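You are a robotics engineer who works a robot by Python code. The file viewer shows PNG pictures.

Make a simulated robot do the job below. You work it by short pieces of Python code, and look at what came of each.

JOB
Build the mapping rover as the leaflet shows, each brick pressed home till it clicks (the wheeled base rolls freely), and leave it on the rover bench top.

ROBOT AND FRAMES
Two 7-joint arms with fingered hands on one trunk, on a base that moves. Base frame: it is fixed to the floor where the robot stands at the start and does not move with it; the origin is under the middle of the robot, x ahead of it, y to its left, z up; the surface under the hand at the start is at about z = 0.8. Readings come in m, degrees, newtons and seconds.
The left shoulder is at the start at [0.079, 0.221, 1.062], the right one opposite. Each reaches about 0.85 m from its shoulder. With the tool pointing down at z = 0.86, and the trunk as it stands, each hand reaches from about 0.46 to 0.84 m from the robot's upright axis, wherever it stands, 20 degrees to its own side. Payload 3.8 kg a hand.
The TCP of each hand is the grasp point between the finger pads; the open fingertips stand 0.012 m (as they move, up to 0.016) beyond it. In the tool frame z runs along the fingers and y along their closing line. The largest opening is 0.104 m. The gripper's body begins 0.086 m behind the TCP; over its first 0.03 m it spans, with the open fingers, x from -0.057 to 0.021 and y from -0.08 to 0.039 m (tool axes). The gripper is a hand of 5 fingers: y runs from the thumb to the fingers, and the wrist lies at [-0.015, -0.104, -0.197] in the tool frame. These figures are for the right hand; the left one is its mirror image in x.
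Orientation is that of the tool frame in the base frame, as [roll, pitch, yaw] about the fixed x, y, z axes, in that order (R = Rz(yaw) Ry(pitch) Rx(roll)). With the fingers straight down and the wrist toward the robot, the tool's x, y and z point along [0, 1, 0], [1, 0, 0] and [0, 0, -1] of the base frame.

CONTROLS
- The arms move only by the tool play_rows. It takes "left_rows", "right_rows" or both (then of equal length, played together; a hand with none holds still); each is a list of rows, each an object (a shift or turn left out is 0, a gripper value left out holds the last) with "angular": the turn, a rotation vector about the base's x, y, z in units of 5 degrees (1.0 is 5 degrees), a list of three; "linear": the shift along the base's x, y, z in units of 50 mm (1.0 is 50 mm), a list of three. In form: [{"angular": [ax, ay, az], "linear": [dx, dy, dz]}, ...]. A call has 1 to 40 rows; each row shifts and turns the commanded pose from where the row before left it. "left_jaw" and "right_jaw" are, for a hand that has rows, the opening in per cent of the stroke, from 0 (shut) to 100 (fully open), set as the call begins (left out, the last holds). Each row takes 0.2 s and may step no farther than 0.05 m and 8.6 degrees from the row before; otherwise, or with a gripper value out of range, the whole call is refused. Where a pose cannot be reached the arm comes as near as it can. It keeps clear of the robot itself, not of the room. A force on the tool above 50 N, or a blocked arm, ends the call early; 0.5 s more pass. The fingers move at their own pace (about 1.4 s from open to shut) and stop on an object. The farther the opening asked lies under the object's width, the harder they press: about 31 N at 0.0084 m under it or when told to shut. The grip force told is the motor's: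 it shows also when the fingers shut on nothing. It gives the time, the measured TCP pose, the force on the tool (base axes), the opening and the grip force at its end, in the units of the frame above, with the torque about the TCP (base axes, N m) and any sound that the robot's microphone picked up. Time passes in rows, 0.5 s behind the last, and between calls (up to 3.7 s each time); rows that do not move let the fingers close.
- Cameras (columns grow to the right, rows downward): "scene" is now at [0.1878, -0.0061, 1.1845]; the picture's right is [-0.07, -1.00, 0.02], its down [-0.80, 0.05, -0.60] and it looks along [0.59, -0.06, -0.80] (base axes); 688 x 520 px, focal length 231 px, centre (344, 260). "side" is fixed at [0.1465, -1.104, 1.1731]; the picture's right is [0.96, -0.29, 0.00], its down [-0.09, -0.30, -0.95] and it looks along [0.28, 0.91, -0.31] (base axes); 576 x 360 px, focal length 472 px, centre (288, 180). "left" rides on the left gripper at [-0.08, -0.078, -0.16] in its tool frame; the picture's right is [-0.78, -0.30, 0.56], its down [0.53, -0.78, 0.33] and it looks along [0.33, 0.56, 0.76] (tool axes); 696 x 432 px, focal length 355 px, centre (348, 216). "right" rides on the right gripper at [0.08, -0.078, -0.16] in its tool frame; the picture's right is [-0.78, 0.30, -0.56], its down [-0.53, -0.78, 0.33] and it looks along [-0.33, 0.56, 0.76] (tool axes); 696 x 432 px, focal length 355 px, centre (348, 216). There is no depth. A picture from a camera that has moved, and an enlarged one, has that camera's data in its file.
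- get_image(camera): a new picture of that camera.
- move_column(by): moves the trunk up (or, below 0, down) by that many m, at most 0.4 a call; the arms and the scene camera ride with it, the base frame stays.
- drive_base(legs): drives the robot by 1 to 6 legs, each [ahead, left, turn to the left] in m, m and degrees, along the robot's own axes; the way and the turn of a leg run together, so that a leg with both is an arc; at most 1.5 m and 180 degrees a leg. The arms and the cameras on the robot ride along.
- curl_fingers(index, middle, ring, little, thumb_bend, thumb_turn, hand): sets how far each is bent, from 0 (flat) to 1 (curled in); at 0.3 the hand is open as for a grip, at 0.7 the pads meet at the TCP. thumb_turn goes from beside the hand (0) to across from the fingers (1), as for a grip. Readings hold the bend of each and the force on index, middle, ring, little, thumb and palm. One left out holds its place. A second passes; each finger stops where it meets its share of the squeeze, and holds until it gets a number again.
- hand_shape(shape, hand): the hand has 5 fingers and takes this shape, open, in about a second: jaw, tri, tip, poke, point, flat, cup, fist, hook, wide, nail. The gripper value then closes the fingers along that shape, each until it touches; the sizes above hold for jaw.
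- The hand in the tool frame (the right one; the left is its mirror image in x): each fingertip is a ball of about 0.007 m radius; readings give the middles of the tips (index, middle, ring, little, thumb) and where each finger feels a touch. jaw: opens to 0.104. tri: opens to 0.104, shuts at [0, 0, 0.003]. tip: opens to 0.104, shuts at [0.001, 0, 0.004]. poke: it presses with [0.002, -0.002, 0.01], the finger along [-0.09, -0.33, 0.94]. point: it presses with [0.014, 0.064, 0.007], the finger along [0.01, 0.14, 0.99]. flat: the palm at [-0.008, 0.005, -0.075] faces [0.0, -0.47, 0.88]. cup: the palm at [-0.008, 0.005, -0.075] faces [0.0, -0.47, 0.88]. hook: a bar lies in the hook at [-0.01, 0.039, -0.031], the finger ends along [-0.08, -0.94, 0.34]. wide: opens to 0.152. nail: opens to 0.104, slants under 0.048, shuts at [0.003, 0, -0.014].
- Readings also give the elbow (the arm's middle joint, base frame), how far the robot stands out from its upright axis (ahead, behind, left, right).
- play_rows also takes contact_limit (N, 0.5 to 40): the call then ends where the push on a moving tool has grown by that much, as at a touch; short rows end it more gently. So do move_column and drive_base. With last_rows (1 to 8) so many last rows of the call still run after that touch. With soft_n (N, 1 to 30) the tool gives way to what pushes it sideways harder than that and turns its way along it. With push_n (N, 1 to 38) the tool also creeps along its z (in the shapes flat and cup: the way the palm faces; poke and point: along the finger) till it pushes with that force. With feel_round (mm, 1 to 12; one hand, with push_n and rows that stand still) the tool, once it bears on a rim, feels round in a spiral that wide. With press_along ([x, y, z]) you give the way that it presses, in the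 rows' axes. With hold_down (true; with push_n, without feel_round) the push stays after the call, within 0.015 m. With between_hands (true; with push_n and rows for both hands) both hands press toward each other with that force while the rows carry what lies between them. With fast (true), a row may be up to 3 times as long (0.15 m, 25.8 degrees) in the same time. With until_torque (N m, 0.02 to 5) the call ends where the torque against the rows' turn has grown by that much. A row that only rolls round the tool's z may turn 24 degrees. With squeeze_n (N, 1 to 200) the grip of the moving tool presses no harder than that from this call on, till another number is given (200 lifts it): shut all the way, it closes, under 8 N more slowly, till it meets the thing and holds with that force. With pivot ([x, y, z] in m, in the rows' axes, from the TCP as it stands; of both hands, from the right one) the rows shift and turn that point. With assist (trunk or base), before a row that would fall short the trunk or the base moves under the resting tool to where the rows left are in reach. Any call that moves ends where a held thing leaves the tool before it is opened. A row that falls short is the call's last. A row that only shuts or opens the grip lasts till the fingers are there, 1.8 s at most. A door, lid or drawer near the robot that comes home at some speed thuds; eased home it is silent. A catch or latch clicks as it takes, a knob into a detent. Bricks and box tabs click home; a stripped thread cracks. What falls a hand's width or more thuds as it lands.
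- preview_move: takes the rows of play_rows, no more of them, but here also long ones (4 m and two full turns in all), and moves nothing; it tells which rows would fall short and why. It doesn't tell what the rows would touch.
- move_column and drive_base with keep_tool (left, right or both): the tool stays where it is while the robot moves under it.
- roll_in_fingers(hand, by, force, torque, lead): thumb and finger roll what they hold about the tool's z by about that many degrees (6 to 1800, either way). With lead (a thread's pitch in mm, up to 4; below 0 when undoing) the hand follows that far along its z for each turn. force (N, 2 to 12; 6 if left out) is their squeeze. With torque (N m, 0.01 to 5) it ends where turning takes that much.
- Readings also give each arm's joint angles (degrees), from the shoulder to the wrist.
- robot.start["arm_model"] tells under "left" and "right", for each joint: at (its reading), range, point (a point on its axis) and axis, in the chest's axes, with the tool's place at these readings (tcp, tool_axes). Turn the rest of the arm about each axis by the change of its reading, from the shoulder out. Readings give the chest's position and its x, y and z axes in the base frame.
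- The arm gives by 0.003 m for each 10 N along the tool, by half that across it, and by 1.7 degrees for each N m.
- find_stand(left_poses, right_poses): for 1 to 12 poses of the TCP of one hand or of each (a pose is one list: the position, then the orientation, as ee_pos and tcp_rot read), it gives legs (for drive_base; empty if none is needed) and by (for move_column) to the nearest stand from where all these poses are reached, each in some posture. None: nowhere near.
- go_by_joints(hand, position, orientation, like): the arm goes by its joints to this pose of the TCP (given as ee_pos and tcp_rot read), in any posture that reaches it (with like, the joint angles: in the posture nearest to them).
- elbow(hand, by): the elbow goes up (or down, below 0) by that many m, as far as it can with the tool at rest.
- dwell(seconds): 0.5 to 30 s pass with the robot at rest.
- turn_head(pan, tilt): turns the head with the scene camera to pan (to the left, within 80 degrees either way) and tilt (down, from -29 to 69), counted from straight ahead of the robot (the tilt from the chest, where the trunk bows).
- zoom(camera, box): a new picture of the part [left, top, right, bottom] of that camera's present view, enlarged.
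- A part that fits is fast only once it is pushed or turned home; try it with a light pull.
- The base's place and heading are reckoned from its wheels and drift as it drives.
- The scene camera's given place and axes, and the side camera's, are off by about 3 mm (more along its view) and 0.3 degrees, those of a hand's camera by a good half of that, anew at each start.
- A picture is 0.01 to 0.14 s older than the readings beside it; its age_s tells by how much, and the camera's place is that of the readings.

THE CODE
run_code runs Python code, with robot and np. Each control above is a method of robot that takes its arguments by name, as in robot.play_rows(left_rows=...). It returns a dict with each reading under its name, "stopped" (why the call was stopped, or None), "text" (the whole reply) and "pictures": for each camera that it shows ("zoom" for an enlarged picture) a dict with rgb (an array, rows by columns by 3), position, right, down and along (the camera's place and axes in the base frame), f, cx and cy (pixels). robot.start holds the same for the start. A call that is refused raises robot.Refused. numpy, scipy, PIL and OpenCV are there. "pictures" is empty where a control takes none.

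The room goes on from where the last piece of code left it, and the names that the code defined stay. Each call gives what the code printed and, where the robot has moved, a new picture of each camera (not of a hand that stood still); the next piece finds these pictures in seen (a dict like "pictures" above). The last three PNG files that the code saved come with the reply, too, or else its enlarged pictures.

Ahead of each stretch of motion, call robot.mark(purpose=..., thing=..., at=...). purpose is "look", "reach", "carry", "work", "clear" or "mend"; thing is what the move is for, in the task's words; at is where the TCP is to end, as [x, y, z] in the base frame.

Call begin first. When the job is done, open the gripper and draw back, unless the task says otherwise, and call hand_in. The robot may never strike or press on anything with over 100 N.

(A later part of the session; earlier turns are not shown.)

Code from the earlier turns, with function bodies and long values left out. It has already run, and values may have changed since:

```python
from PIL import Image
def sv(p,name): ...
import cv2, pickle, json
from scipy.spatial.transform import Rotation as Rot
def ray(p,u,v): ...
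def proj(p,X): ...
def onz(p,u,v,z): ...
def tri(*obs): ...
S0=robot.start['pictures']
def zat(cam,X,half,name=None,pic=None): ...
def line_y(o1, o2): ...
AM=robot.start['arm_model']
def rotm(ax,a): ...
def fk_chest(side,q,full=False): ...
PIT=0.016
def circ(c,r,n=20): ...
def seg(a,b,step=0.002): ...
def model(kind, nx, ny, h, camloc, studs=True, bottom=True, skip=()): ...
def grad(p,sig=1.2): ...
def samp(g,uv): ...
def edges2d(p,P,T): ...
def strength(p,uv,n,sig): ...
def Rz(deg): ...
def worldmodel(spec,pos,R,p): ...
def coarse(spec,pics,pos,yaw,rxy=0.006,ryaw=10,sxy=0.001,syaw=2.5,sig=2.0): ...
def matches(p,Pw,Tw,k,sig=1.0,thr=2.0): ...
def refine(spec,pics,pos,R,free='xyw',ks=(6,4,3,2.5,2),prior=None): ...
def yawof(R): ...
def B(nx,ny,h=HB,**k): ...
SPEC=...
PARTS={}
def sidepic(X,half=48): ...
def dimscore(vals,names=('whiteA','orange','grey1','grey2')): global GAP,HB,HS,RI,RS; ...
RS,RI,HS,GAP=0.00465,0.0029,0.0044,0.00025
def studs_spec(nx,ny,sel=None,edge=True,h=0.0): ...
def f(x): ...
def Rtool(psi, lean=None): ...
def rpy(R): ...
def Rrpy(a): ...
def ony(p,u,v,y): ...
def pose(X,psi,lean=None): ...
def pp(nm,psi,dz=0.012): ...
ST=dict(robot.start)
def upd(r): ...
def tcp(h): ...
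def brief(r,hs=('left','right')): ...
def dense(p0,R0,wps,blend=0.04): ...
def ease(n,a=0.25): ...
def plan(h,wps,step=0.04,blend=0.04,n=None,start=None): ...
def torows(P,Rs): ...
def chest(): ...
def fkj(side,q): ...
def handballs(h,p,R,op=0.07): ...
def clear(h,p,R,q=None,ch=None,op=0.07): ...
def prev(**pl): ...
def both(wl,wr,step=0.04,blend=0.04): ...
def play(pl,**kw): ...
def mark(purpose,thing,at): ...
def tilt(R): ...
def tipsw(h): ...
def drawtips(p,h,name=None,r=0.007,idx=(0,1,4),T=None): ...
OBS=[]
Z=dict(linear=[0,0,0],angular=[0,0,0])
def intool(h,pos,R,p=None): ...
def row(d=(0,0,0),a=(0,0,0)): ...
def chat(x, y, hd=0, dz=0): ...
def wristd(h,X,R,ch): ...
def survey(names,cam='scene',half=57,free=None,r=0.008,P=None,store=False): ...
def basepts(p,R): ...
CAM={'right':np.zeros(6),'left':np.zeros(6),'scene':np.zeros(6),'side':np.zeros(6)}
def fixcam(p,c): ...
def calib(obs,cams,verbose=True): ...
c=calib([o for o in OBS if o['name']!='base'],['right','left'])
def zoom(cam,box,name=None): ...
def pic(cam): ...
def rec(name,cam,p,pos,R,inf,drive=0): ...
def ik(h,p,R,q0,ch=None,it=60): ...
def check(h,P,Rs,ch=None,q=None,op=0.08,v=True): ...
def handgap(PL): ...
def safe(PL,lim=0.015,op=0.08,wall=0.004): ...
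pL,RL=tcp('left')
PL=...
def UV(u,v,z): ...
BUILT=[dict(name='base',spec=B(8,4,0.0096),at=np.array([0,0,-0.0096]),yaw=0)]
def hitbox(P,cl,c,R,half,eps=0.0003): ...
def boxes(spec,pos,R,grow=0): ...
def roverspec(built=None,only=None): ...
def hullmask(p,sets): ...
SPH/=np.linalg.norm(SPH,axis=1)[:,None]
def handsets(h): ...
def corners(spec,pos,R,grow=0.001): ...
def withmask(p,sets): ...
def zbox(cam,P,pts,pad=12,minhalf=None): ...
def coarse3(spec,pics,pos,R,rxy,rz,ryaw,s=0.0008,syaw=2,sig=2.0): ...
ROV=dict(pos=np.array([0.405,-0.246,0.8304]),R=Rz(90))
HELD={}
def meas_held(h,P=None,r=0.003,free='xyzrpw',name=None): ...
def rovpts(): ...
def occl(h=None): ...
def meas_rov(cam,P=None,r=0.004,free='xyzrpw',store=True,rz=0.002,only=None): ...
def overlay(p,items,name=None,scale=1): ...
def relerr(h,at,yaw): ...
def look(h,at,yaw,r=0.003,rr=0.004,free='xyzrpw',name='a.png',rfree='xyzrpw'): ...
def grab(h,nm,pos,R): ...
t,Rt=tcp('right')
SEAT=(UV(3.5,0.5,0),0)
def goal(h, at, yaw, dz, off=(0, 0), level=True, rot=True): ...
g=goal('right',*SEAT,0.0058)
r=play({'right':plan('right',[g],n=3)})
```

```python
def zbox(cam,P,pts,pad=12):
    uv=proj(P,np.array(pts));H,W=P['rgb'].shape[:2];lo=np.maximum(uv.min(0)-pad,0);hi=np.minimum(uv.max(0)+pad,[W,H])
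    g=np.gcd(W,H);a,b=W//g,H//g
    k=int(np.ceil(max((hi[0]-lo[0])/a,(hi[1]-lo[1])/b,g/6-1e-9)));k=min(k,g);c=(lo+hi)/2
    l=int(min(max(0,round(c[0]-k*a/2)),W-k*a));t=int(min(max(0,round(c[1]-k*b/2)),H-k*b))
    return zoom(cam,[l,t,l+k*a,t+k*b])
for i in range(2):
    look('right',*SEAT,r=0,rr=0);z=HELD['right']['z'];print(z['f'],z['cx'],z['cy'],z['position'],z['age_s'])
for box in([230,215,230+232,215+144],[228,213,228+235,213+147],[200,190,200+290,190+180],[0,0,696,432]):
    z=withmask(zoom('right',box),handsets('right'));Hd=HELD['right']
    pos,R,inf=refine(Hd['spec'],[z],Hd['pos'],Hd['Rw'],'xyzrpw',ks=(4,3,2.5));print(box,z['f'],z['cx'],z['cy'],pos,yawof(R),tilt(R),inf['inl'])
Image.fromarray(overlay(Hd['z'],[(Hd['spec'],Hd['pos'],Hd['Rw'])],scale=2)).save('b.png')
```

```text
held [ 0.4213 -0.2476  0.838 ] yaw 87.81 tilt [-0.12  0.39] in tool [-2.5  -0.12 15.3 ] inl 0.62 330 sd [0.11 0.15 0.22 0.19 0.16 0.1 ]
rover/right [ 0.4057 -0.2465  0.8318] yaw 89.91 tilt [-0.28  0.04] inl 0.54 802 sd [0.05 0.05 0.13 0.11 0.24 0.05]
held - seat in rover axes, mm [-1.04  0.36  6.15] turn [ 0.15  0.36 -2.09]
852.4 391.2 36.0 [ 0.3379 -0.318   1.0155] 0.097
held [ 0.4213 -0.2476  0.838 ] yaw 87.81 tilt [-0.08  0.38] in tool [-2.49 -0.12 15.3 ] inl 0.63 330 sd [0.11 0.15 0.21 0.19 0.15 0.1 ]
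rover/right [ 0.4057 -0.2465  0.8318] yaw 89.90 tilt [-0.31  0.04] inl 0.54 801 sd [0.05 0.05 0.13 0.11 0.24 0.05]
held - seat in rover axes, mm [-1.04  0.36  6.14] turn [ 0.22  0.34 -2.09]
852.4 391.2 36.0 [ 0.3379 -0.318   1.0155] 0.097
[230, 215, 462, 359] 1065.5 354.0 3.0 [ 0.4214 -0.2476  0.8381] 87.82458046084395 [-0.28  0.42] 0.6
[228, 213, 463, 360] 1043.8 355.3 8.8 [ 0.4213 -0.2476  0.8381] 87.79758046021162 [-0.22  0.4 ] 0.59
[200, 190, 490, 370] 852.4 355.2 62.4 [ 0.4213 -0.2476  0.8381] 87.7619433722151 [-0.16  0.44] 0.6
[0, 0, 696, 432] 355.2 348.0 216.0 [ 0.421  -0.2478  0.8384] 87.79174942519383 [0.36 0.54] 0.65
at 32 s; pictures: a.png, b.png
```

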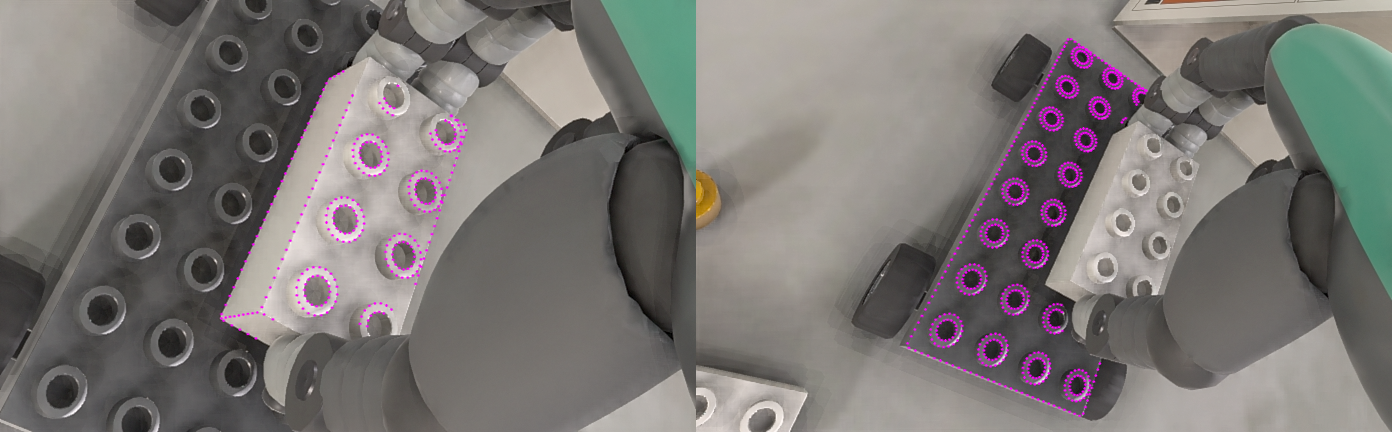

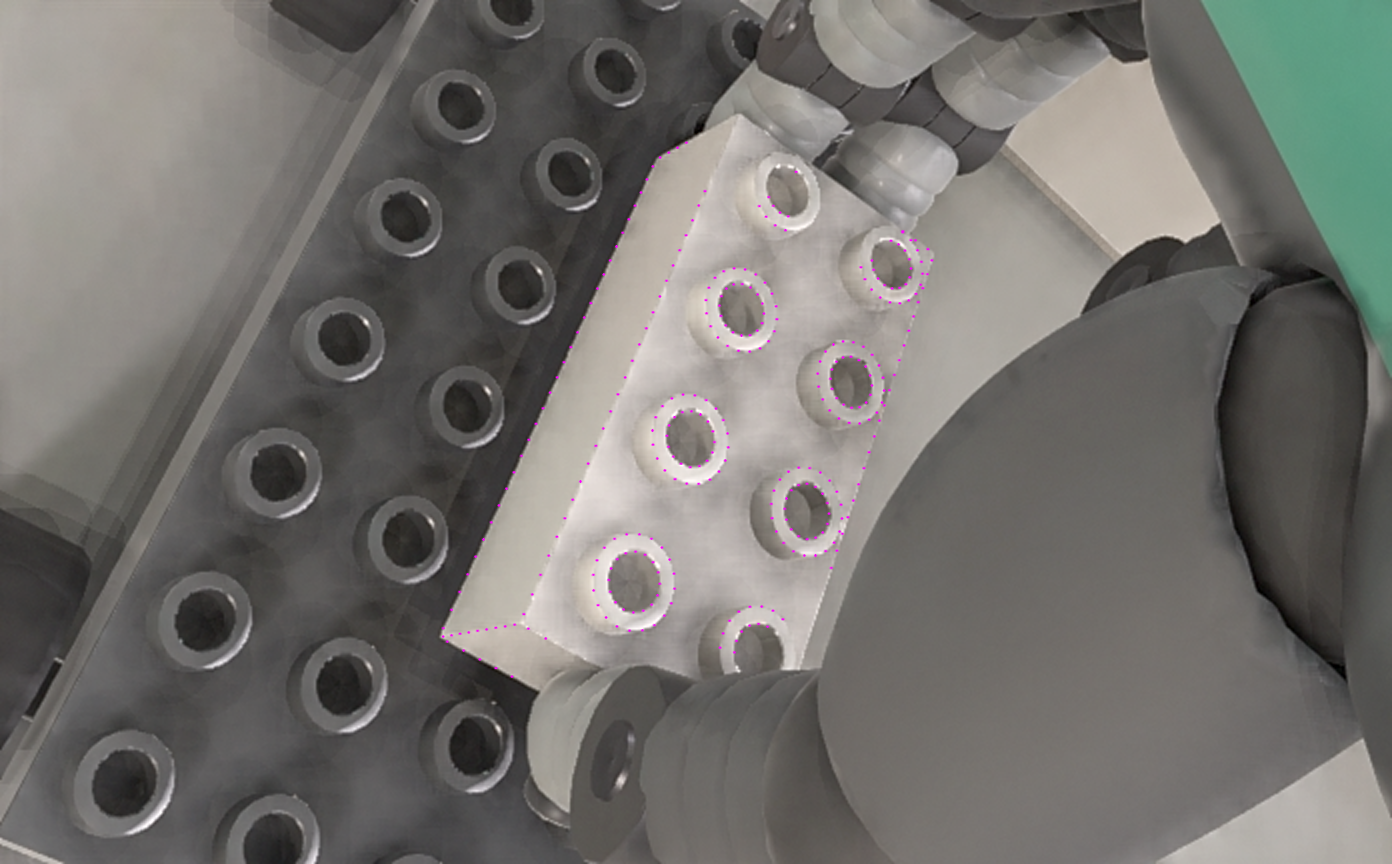

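```python
def rowsto(h,g,n=1):
    t,Rt=tcp(h);d=(g[0]-t)/n;a=np.degrees(Rot.from_matrix(g[1]@Rt.T).as_rotvec())/n
    return [row(d,a)]*n
g=goal('right',*SEAT,0.0055)
mark('work','white 2x4 brick',goal('right',*SEAT,0)[0])
r=upd(robot.play_rows(right_rows=rowsto('right',g)+[Z]+[row([0,0,-0.001])]*7,contact_limit=4));brief(r,['right'])
look('right',*SEAT,r=0.002,rr=0.002);
```

```text
t 34.1 stopped: stopped in row 8 (right hand): the force on the tool changed by as much as was asked; the commanded pose now lies on the row's line, as far along as the tool got
  right [0.4198, -0.2472, 0.851] [-179.7, 0.6, -178.5] F [-0.5, -0.3, 1.7] T [0.08, 0.03, -0.08] open 0.0488 grip 31.3 [15.0, 15.3, 0.0, 0.0, 30.3, 0.0] q [38.7, 38.0, -37.0, 95.1, 79.9, -80.9, -58.7]
  + right_touch : [[0.0082, 0.0314, 0.0038], [-0.0094, 0.031, 0.0037], None, None, [-0.0001, -0.0325, 0.0028]]
  + right joints allow a turn about the tool's z of : [160.0, -130.0]
  + stopped in row 8 (right hand) : the force on the tool changed by as much as was asked; the commanded pose now lies on the row's line, as far along as the tool got
held [ 0.4215 -0.2459  0.8362] yaw 90.48 tilt [-0.28  0.11] in tool [-1.55  1.31 14.77] inl 0.6 329 sd [0.1  0.14 0.2  0.19 0.16 0.1 ]
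rover/right [ 0.4053 -0.2462  0.8332] yaw 90.37 tilt [-0.2   0.05] inl 0.54 803 sd [0.05 0.05 0.12 0.11 0.23 0.04]
held - seat in rover axes, mm [ 0.14 -0.19  2.98] turn [-0.08  0.06  0.11]
at 34 s; pictures: scene, side, a.png
```

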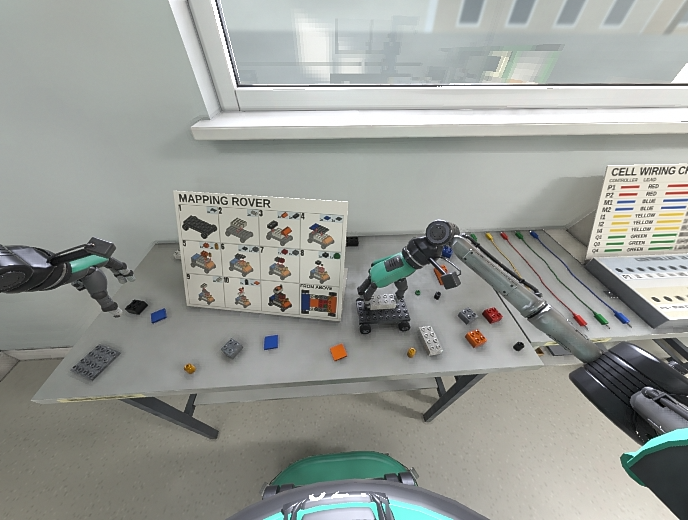

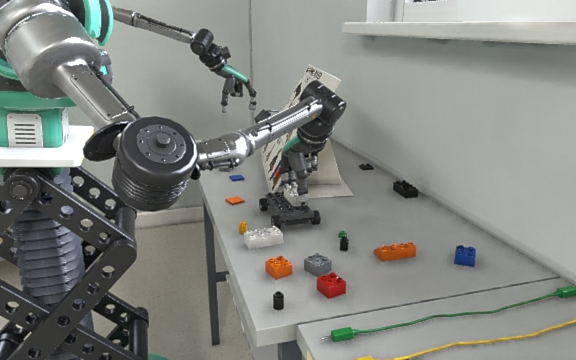

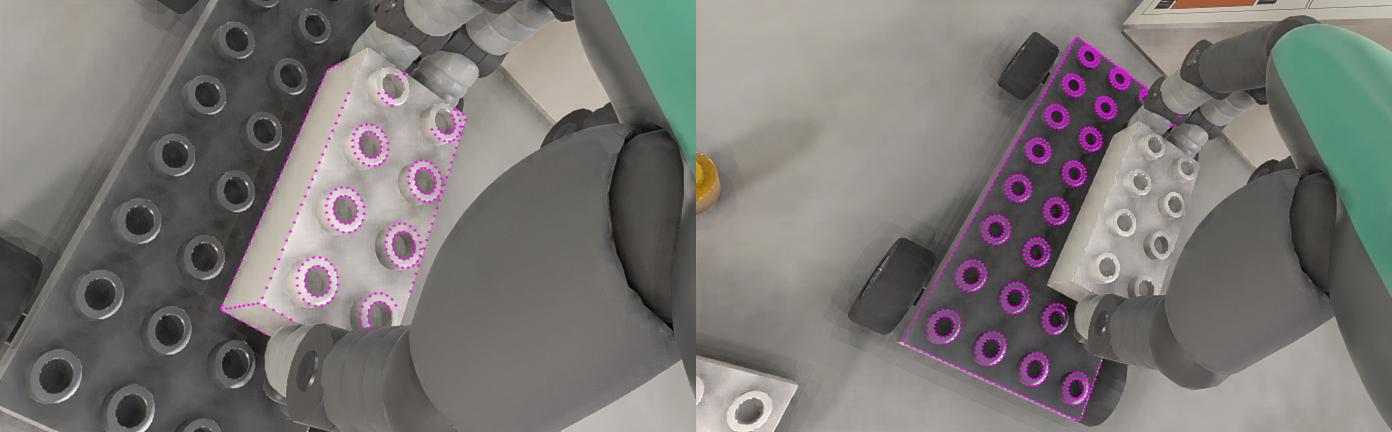

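```python
r=upd(robot.play_rows(right_rows=[row([0,0,-0.0015])]*8,contact_limit=22));brief(r,['right'])
look('right',*SEAT,r=0.002,rr=0.002);
```

```text
t 36.4 stopped: None
  right [0.4206, -0.2449, 0.8469] [-179.9, 1.1, -178.6] F [-1.0, -0.7, 16.0] T [-0.06, 0.0, -0.08] open 0.0486 grip 30.8 [16.8, 15.5, 0.0, 0.0, 31.5, 0.1] q [38.3, 37.7, -37.1, 94.6, 79.8, -80.2, -59.3]
  + right_touch : [[0.0091, 0.0311, 0.0037], [-0.0091, 0.0309, 0.0043], None, None, [0.0004, -0.0333, 0.0034]]
  + right joints allow a turn about the tool's z of : [170.0, -130.0]
held [ 0.4221 -0.2437  0.8345] yaw 90.57 tilt [-1.45 -0.05] in tool [-1.32  1.15 12.46] inl 0.63 327 sd [0.1  0.15 0.21 0.19 0.16 0.1 ]
rover/right [ 0.406  -0.244   0.8333] yaw 90.45 tilt [-0.18  0.09] inl 0.54 793 sd [0.05 0.05 0.12 0.11 0.23 0.05]
held - seat in rover axes, mm [ 0.14 -0.18  1.08] turn [-1.27 -0.12  0.12]
at 36 s; pictures: scene, right, side, a.png
```

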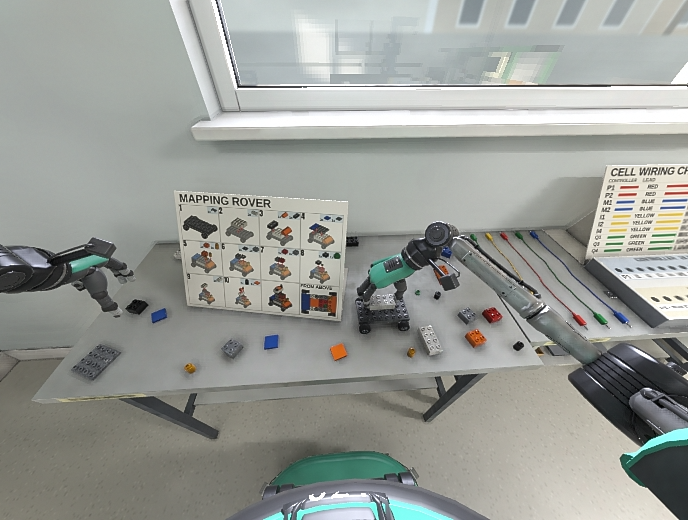

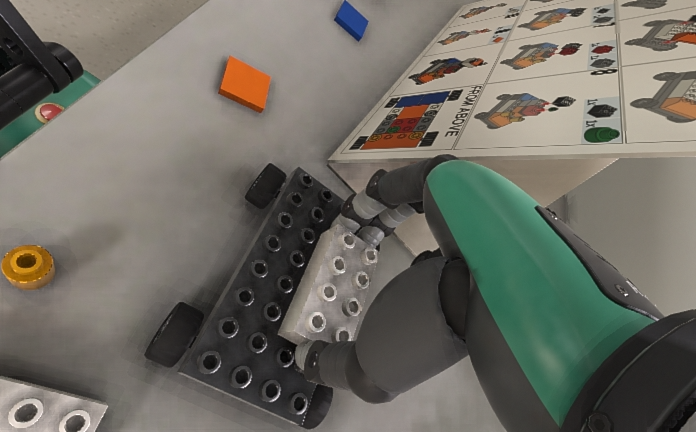

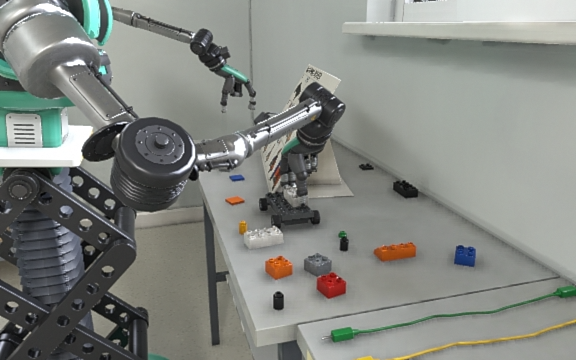

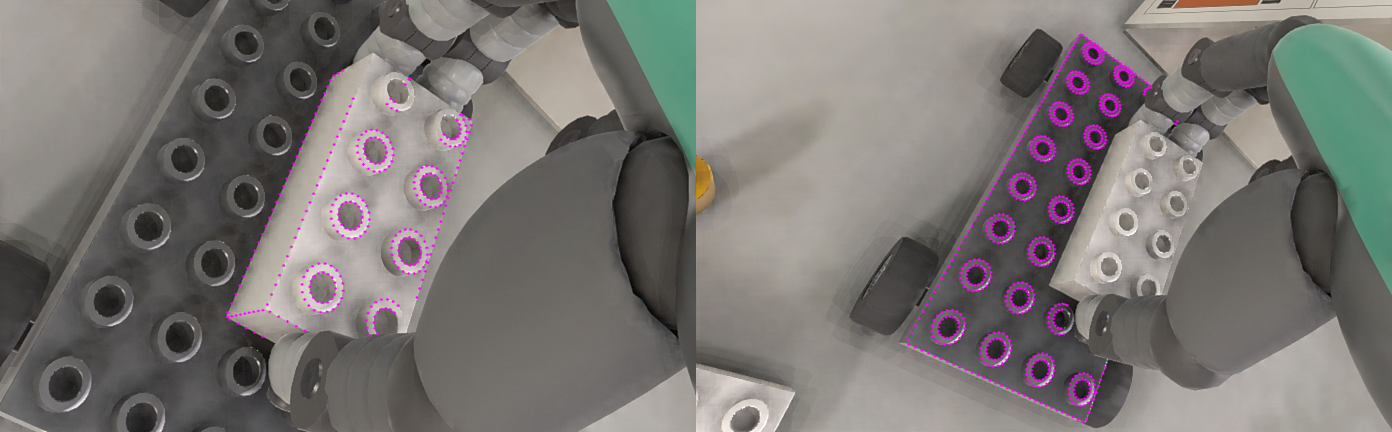

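```python
r=upd(robot.play_rows(right_rows=[row([0,0,-0.0015])]*6,contact_limit=14));brief(r,['right']);print(r['right_fingertips'])
look('right',*SEAT,r=0.002,rr=0.002);
sz=zat('side',tcp('right')[0]-[0,0,0.01],48,'b.png')
```

```text
t 38.4 stopped: stopped in row 6 (right hand): the force on the tool changed by as much as was asked; the commanded pose now lies on the row's line, as far along as the tool got
  right [0.4224, -0.2455, 0.8474] [179.9, 0.8, -178.6] F [1.1, 0.4, 2.0] T [0.05, -0.03, 0.0] open 0.0485 grip 31.1 [15.6, 15.7, 0.0, 0.0, 31.3, 0.0] q [38.5, 37.6, -37.0, 94.4, 79.9, -80.4, -59.3]
  + right_touch : [[0.0086, 0.0307, 0.0034], [-0.0096, 0.0309, 0.0042], None, None, [0.0, -0.0333, 0.0026]]
  + right joints allow a turn about the tool's z of : [160.0, -130.0]
  + stopped in row 6 (right hand) : the force on the tool changed by as much as was asked; the commanded pose now lies on the row's line, as far along as the tool got
[[0.0092, 0.0353, 0.0043], [-0.0095, 0.035, 0.0036], [-0.0247, -0.005, -0.0653], [-0.0372, -0.0052, -0.0706], [0.0007, -0.037, 0.0031]]
held [ 0.4232 -0.2437  0.8326] yaw 90.54 tilt [ 0.08 -0.9 ] in tool [-0.66  1.79 14.82] inl 0.61 335 sd [0.1  0.15 0.2  0.19 0.16 0.1 ]
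rover/right [ 0.4068 -0.2446  0.8322] yaw 90.45 tilt [-0.22  0.15] inl 0.54 795 sd [0.05 0.05 0.12 0.1  0.22 0.05]
held - seat in rover axes, mm [ 0.8  -0.45  0.37] turn [ 0.29 -1.05  0.09]
at 39 s; pictures: scene, side, a.png, b.png
```

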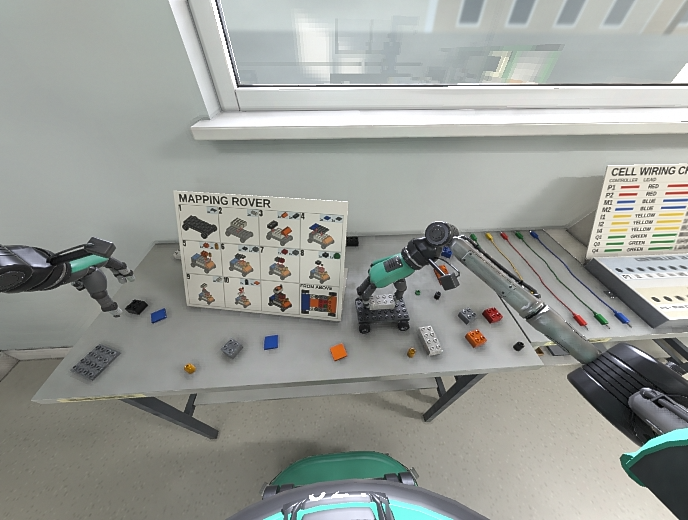

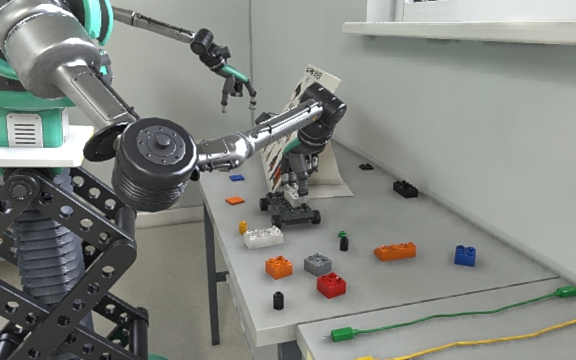

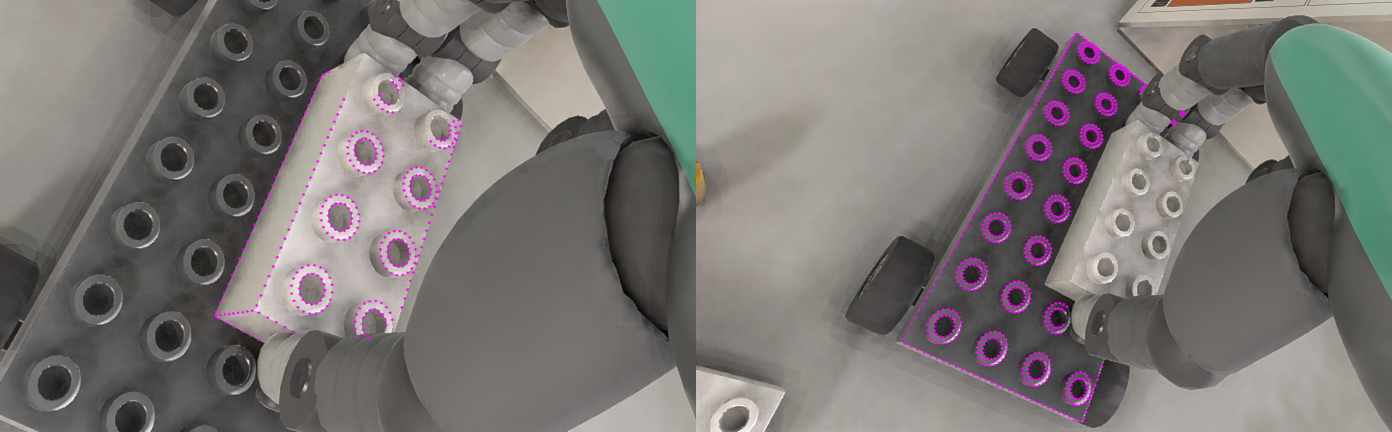

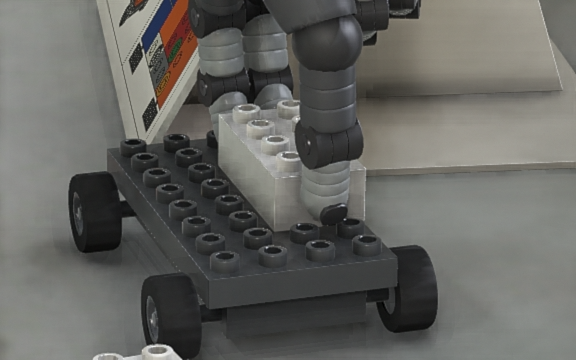

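```python
print(ST['last']['text'])
Ps=pic('scene');c=HELD['right']['pos']
u,v=proj(Ps,c);z=zoom('scene',[int(u)-43,int(v)-33,int(u)+43,int(v)+32],'a.png')
Ph=pic('right');z=zbox('right',Ph,corners(HELD['right']['spec'],c,HELD['right']['Rw'])[[0,2,4,6]],2);sv(z,'b.png')
```

```text
t: 38.4
left_ee_pos: [0.4188, 0.3329, 0.9318]
left_tcp_rot: [180.0, -0.1, 110.3]
left_ft_force: [-0.4, -0.5, 0.1]
left_torque: [-0.01, 0.0, 0.0]
left_opening: 0.0825
left_finger_force: 0.1
left_shape: tri
left_bend: [0.38, 0.38, 0.95, 0.96, 0.39, 0.99]
left_finger forces: [0.1, 0.1, 0.1, 0.1, 0.1, 0.0]
left_fingertips: [[-0.0088, 0.0483, 0.0032], [0.0077, 0.0486, 0.0039], [0.0256, -0.0069, -0.0552], [0.0359, -0.008, -0.0623], [-0.0002, -0.0492, 0.0032]]
left_joint angles: [19.7, 98.5, -30.4, 114.3, 58.7, -47.4, 58.0]
left_elbow: [0.0151, 0.3934, 1.2282]
right_ee_pos: [0.4224, -0.2455, 0.8474]
right_tcp_rot: [179.9, 0.8, -178.6]
right_ft_force: [1.1, 0.4, 2.0]
right_torque: [0.05, -0.03, 0.0]
right_opening: 0.0485
right_finger_force: 31.1
right_shape: tri
right_bend: [0.49, 0.49, 1.0, 1.0, 0.55, 1.0]
right_finger forces: [15.6, 15.7, 0.0, 0.0, 31.3, 0.0]
right_fingertips: [[0.0092, 0.0353, 0.0043], [-0.0095, 0.035, 0.0036], [-0.0247, -0.005, -0.0653], [-0.0372, -0.0052, -0.0706], [0.0007, -0.037, 0.0031]]
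right_touch: [[0.0086, 0.0307, 0.0034], [-0.0096, 0.0309, 0.0042], -, -, [0.0, -0.0333, 0.0026]]
right_joint angles: [38.5, 37.6, -37.0, 94.4, 79.9, -80.4, -59.3]
right_elbow: [0.1469, -0.5003, 1.005]
right joints allow a turn about the tool's z of: [160.0, -130.0]
trunk travel left (down, up): [-0.27, 0.186]
robot x, y, heading: [-0.042, -0.119, -0.0]
stands out: [0.528, 0.361, 0.578, 0.465]
chest position: [-0.0446, -0.118, 1.1986]
chest axes: [[0.9958, 0.0005, -0.0918], [-0.0005, 1.0, -0.0002], [0.0918, 0.0002, 0.9958]]
head pan, tilt: [-4.1, 39.3]
stopped in row 6 (right hand): the force on the tool changed by as much as was asked; the commanded pose now lies on the row's line, as far along as the tool got
at 39 s; pictures: a.png, b.png
```

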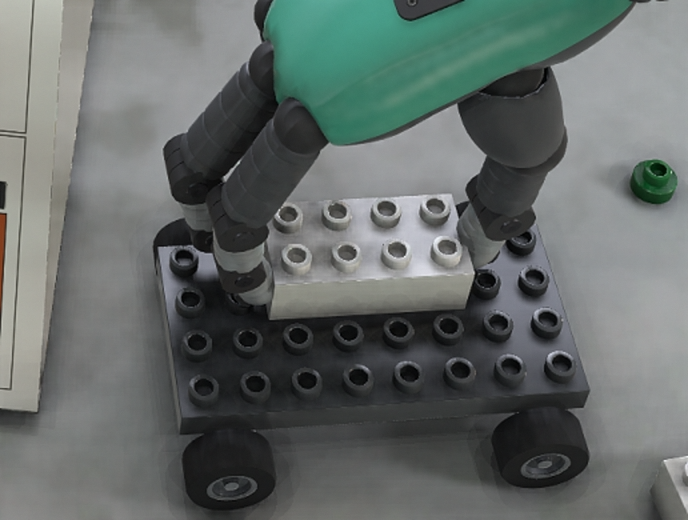

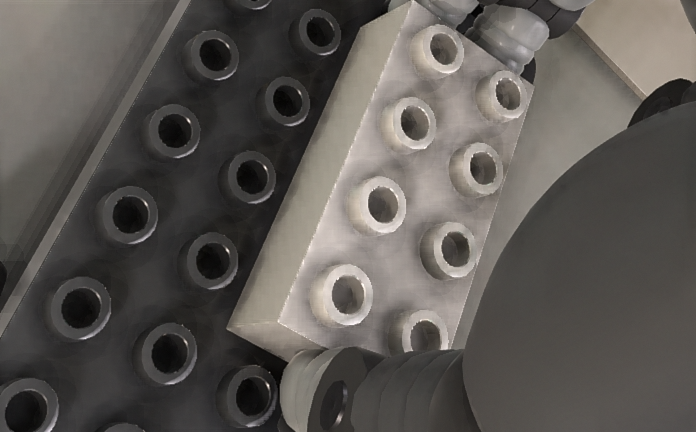

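```python
def camframe(p):
    A=np.array([p['right'],p['down'],p['along']],float).T;return np.array(p['position']),A
def nominal(h):
    s=1 if h=='right' else -1
    A=np.array([[-0.78,0.30*s,-0.56*s],[-0.53*s,-0.78,0.33],[-0.33*s,0.56,0.76]]).T
    return np.array([0.08*s,-0.078,-0.16]),A
# the mount, from the start's readings
MOUNT={}
for h in('left','right'):
    Rt=Rrpy(robot.start[h+'_tcp_rot']);t=np.array(robot.start[h+'_ee_pos']);o,A=camframe(S0[h]);print(h,Rt.T@(o-t),(Rt.T@A).T.round(3).tolist())
t,Rt=tcp('right');o,A=camframe(HELD['right']['z']['raw']);print('now',Rt.T@(o-t),(Rt.T@A).T.round(3).tolist())
mark('mend','white 2x4 brick',t+[0,0,0.004])
r=upd(robot.play_rows(right_rows=[Z,Z,Z,Z,row([0,0,0.0035])],right_jaw=69));brief(r,['right'])
look('right',*SEAT,r=0.003,rr=0.002);
```

```text
left [-0.0813 -0.0788 -0.1595] [[-0.775, -0.295, 0.558], [0.535, -0.777, 0.332], [0.336, 0.556, 0.76]]
right [ 0.0819 -0.0789 -0.1586] [[-0.775, 0.295, -0.559], [-0.535, -0.777, 0.332], [-0.336, 0.557, 0.76]]
now [ 0.0801 -0.0749 -0.1615] [[-0.777, 0.295, -0.556], [-0.534, -0.777, 0.333], [-0.334, 0.555, 0.762]]
t 41.4 stopped: None
  right [0.4202, -0.2459, 0.8499] [-179.6, 0.8, -178.6] F [0.6, 0.8, 0.0] T [0.01, -0.01, 0.0] open 0.0722 grip 0.1 [0.1, 0.0, 0.0, 0.0, 0.0, 0.0] q [38.4, 38.0, -37.0, 95.2, 79.6, -80.6, -58.7]
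  + right joints allow a turn about the tool's z of : [160.0, -130.0]
held [ 0.4227 -0.2445  0.8321] yaw 90.67 tilt [ 0.08 -0.86] in tool [-2.31  1.5  17.83] inl 0.74 410 sd [0.09 0.11 0.17 0.14 0.15 0.09]
rover/right [ 0.4065 -0.2449  0.8318] yaw 90.51 tilt [-0.21  0.15] inl 0.51 779 sd [0.05 0.05 0.13 0.11 0.24 0.05]
held - seat in rover axes, mm [ 0.26 -0.24  0.26] turn [ 0.28 -1.01  0.16]
at 41 s; pictures: scene, right, side, a.png
```

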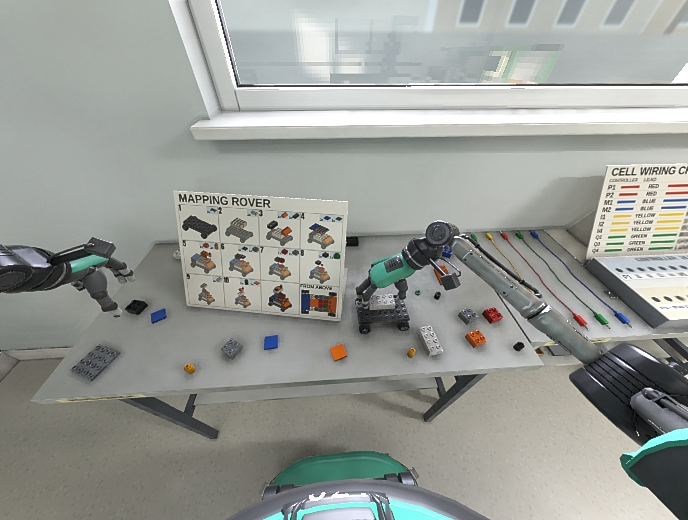

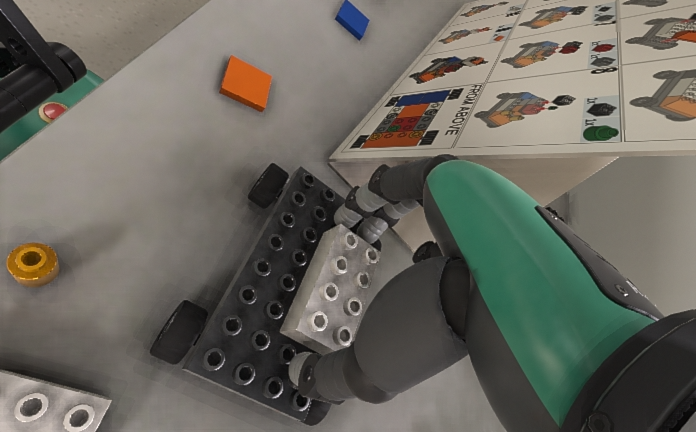

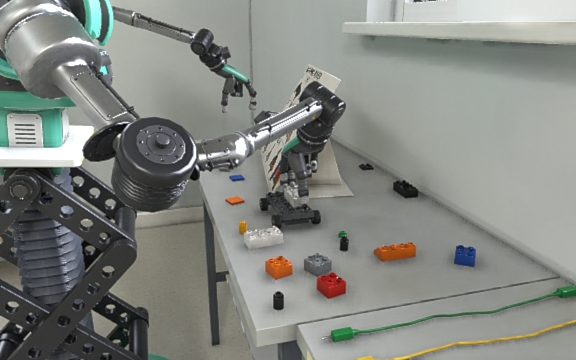

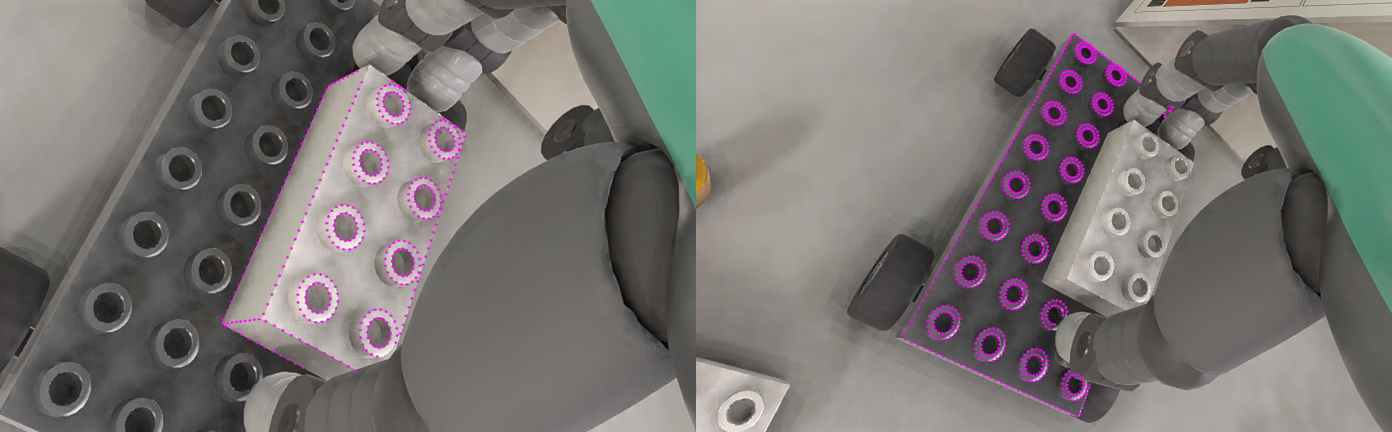

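```python
def brief(r,hs=('left','right')):
    print('t',r.get('t'),'stopped:',r.get('stopped'))
    for h in hs:
        if h+'_ee_pos' in r: print(' ',h,r[h+'_ee_pos'],r[h+'_tcp_rot'],'F',r[h+'_ft_force'],'T',r[h+'_torque'],'open',r[h+'_opening'],'grip',r[h+'_finger_force'],r.get(h+'_finger forces'),'q',r[h+'_joint angles'],'touch',r.get(h+'_touch'))
    known=set(robot.start.keys())
    for k,v in r.items():
        if k not in known and not k.endswith('_touch') and 'allow a turn' not in k and not k.startswith('stopped') and not(k.endswith('mean force') and k.split('_')[0] not in hs): print('  +',k,':',v)
    for l in r['text'].split('\n'):
        if ':' not in l and l.strip(): print('  >',l)
mark('work','white 2x4 brick',tcp('right')[0])
r=upd(robot.play_rows(right_rows=[row([0.002,0.0008,0]),Z,Z,Z,Z],right_jaw=0));brief(r,['right'])
r=upd(robot.play_rows(right_rows=[row([0,0,-0.002])]*11,contact_limit=32));brief(r,['right'])
look('right',*SEAT,r=0.003,rr=0.002);
```

```text
t 42.9 stopped: None
  right [0.4233, -0.2447, 0.8487] [-179.6, 0.7, -178.6] F [-0.2, -0.4, -0.2] T [-0.01, 0.0, 0.02] open 0.0505 grip 30.9 [15.2, 15.1, 0.0, 0.0, 30.2, 0.1] q [38.8, 37.6, -37.2, 94.5, 79.5, -80.7, -58.9] touch [[0.0091, 0.0317, 0.0038], [-0.0089, 0.0323, 0.0036], None, None, [0.0002, -0.0323, 0.0027]]
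  + right_mean force : [0.28, 0.01, 0.24]
t 45.6 stopped: stopped in row 11 (right hand): the force on the tool changed by as much as was asked; the commanded pose now lies on the row's line, as far along as the tool got
  right [0.4245, -0.2441, 0.848] [179.9, 1.4, -178.6] F [-0.3, 1.3, 4.1] T [-0.2, 0.0, -0.05] open 0.05 grip 30.9 [16.0, 15.1, 0.1, 0.0, 31.0, 0.0] q [38.6, 37.3, -36.9, 94.3, 79.5, -80.1, -59.5] touch [[0.0095, 0.0316, 0.004], [-0.0088, 0.0311, 0.0033], None, None, [0.0012, -0.0321, 0.0031]]
held [ 0.4249 -0.242   0.8324] yaw 89.81 tilt [-0.22 -0.88] in tool [-0.07  2.03 15.62] inl 0.62 341 sd [0.1  0.14 0.2  0.18 0.16 0.1 ]
rover/right [ 0.4087 -0.2419  0.832 ] yaw 89.80 tilt [-0.14  0.18] inl 0.54 801 sd [0.05 0.05 0.12 0.1  0.22 0.04]
held - seat in rover axes, mm [-0.08 -0.16  0.37] turn [-0.08 -1.06  0.01]
at 46 s; pictures: scene, right, side, a.png
```

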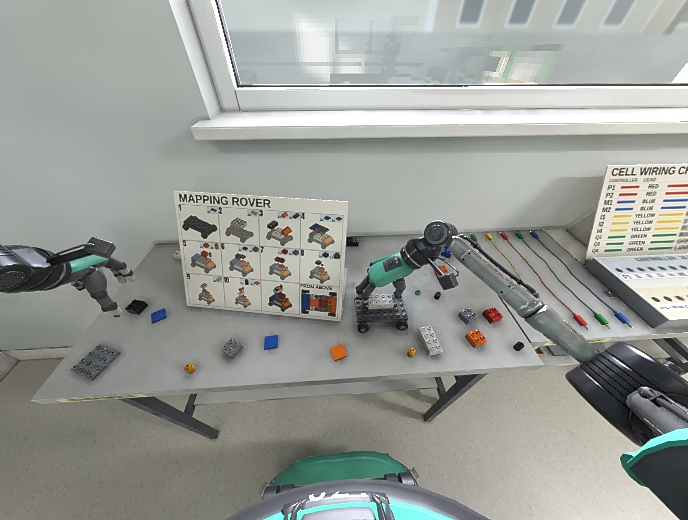

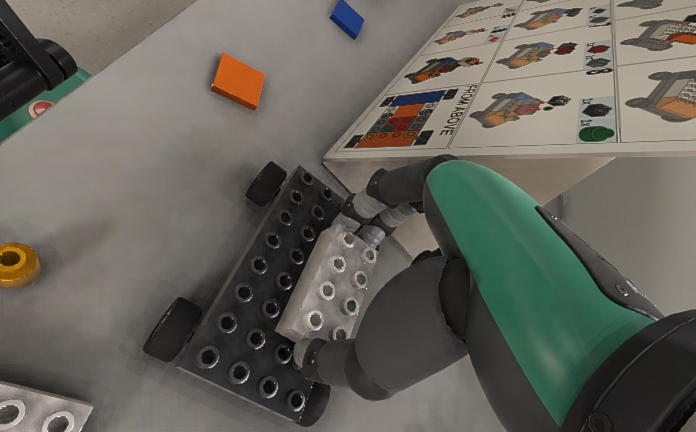

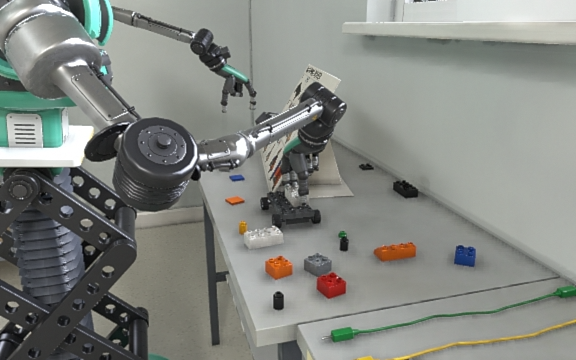

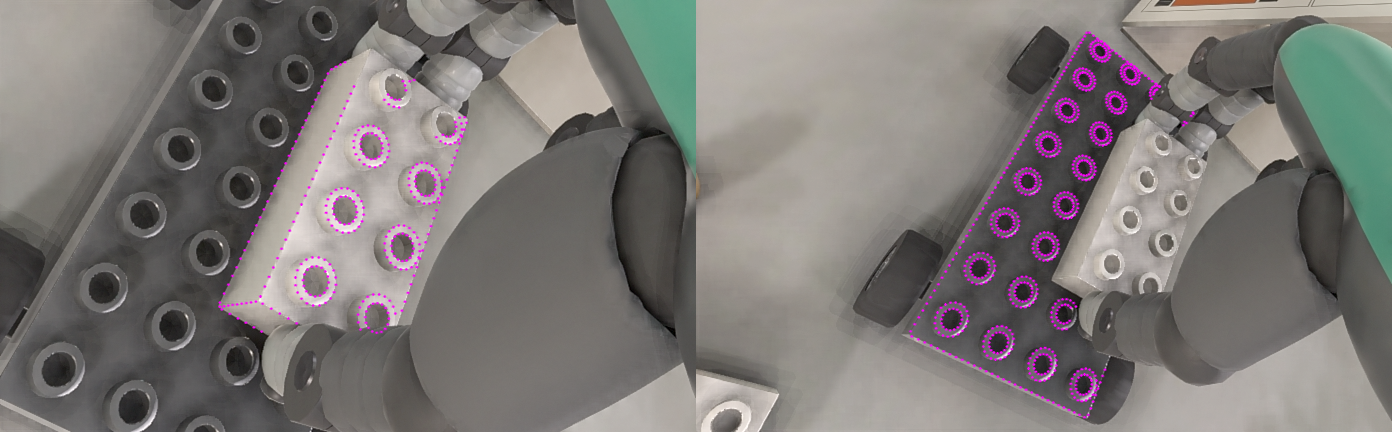

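```python
mark('work','white 2x4 brick',tcp('right')[0])
r=upd(robot.play_rows(right_rows=[Z,Z]+[row(a=[-1,0,0])]*5+[Z,Z],push_n=24));brief(r,['right'])
look('right',*SEAT,r=0.003,rr=0.003);
```

```text
t 47.9 stopped: None
  right [0.4256, -0.239, 0.8494] [-178.3, 1.2, -178.7] F [-1.7, 0.1, 24.7] T [1.18, 0.34, 0.0] open 0.0485 grip 31.4 [37.8, 15.2, 0.0, 0.1, 31.4, 0.0] q [40.0, 36.2, -38.4, 93.7, 77.6, -80.9, -57.8] touch [[0.0112, 0.0359, 0.0086], [-0.0078, 0.0311, 0.0037], None, None, [0.0005, -0.0322, 0.0028]]
  + right_mean force : [-1.73, 0.16, 24.45]
held [ 0.4259 -0.2374  0.8318] yaw 90.19 tilt [-0.01 -0.32] in tool [ 0.    2.14 17.54] inl 0.6 345 sd [0.1  0.13 0.19 0.18 0.15 0.11]
rover/right [ 0.4098 -0.2375  0.8314] yaw 90.22 tilt [-0.3   0.04] inl 0.53 792 sd [0.05 0.05 0.12 0.11 0.25 0.05]
held - seat in rover axes, mm [ 0.09 -0.14  0.32] turn [ 0.28 -0.36 -0.03]
at 48 s; pictures: scene, right, side, a.png
```

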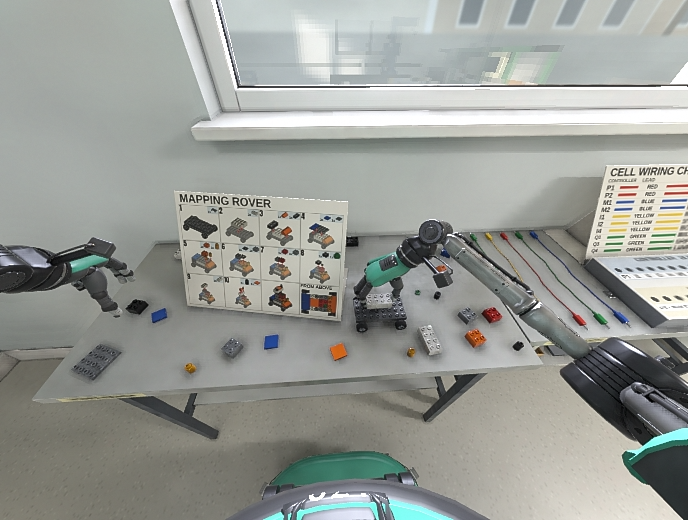

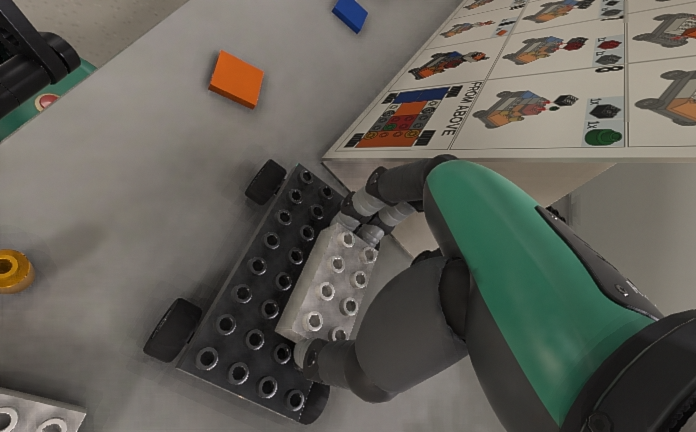

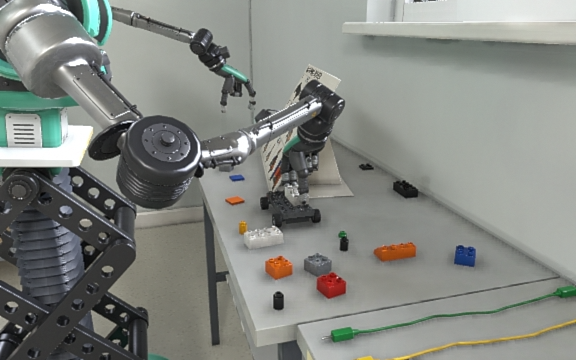

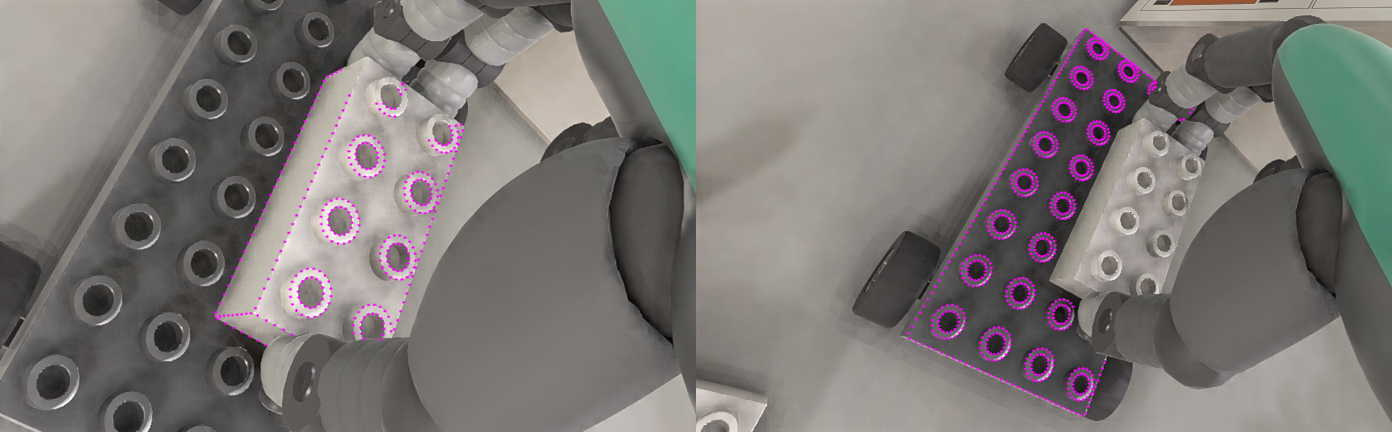

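```python
t,Rt=tcp('right');c=HELD['right']['pos'].copy()
g=(np.array([c[0],c[1]+0.003,0.8725]),Rtool(90.2))
mark('work','white 2x4 brick',[c[0],c[1]+0.003,0.865])
rows=[row([0,-0.001,0.002],[1,0,0]),Z,Z,row([0,0,0.006],[0.5,0,0])]
t2=t+[0,-0.001,0.008];R2=Rot.from_rotvec(np.radians([1.5,0,0])).as_matrix()@Rt
rows+=torows(*plan('right',[g],n=2,start=(t2,R2)))
r=upd(robot.play_rows(right_rows=rows,right_jaw=71));brief(r,['right'])
Hd=HELD.pop('right')
BUILT.append(dict(name='whiteB',spec=SPEC['w24'],at=SEAT[0],yaw=0))
def gapof(nm,cam='right',P=None,name='a.png',r=0.003):
    P=P or pic(cam);b=[b for b in BUILT if b['name']==nm][0];others=[x['name'] for x in BUILT if x['name']!=nm]
    meas_rov(cam,P,r);p2,R2,z2=meas_rov(cam,P,0,only=others)
    sp0=roverspec(only=[nm]);Q=Rz(b['yaw'])
    def sp(cl):
        Pm,T=sp0(Q@cl+b['at']);return (Pm-b['at'])@Q,T@Q
    pos=p2+R2@b['at'];R=R2@Q
    z=withmask(zbox(cam,P,corners(b['spec'],pos,R),10),occl())
    pos,R=coarse3(sp,[z],pos+[0,0,0.001],R,0.0008,0.002,0,s=0.0004)
    pos,R,inf=refine(sp,[z],pos,R,'xyzrp' if b['spec']['kind']=='round' else 'xyzrpw',ks=(6,4,3,2.5))
    d=R2.T@(pos-p2)-b['at'];print(nm,'- seat, mm',(d*1000).round(2),'turn',np.degrees(Rot.from_matrix(R2.T@R@Q.T).as_rotvec()).round(2),'inl',inf['inl'],inf['n'],'sd',inf['sd'].round(2))
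    if name: Image.fromarray(np.hstack([overlay(z,[(sp,pos,R)]),overlay(z2,[(roverspec(only=others),p2,R2)])])).save(name)
    return d
gapof('whiteB');
```

```text
t 49.8 stopped: None
  right [0.4254, -0.2398, 0.8591] [-177.1, 0.1, -179.4] F [0.5, -0.5, 0.3] T [0.02, 0.0, 0.02] open 0.0741 grip 0.0 [0.0, 0.0, 0.0, 0.0, 0.0, 0.0] q [41.2, 36.3, -38.4, 94.9, 77.3, -82.8, -55.1] touch None
rover/right [ 0.4091 -0.2329  0.8325] yaw 90.30 tilt [0.16 0.35] inl 0.68 1250 sd [0.05 0.05 0.12 0.1  0.17 0.04]
rover/right [ 0.4092 -0.2326  0.8318] yaw 90.38 tilt [0.08 0.07] inl 0.77 822 sd [0.05 0.05 0.14 0.12 0.23 0.04]
whiteB - seat, mm [ 0.08 -0.16  0.54] turn [ 0.02 -0.33  0.03] inl 0.83 442 sd [0.08 0.07 0.14 0.12 0.13 0.07]
at 50 s; pictures: scene, right, side, a.png
```

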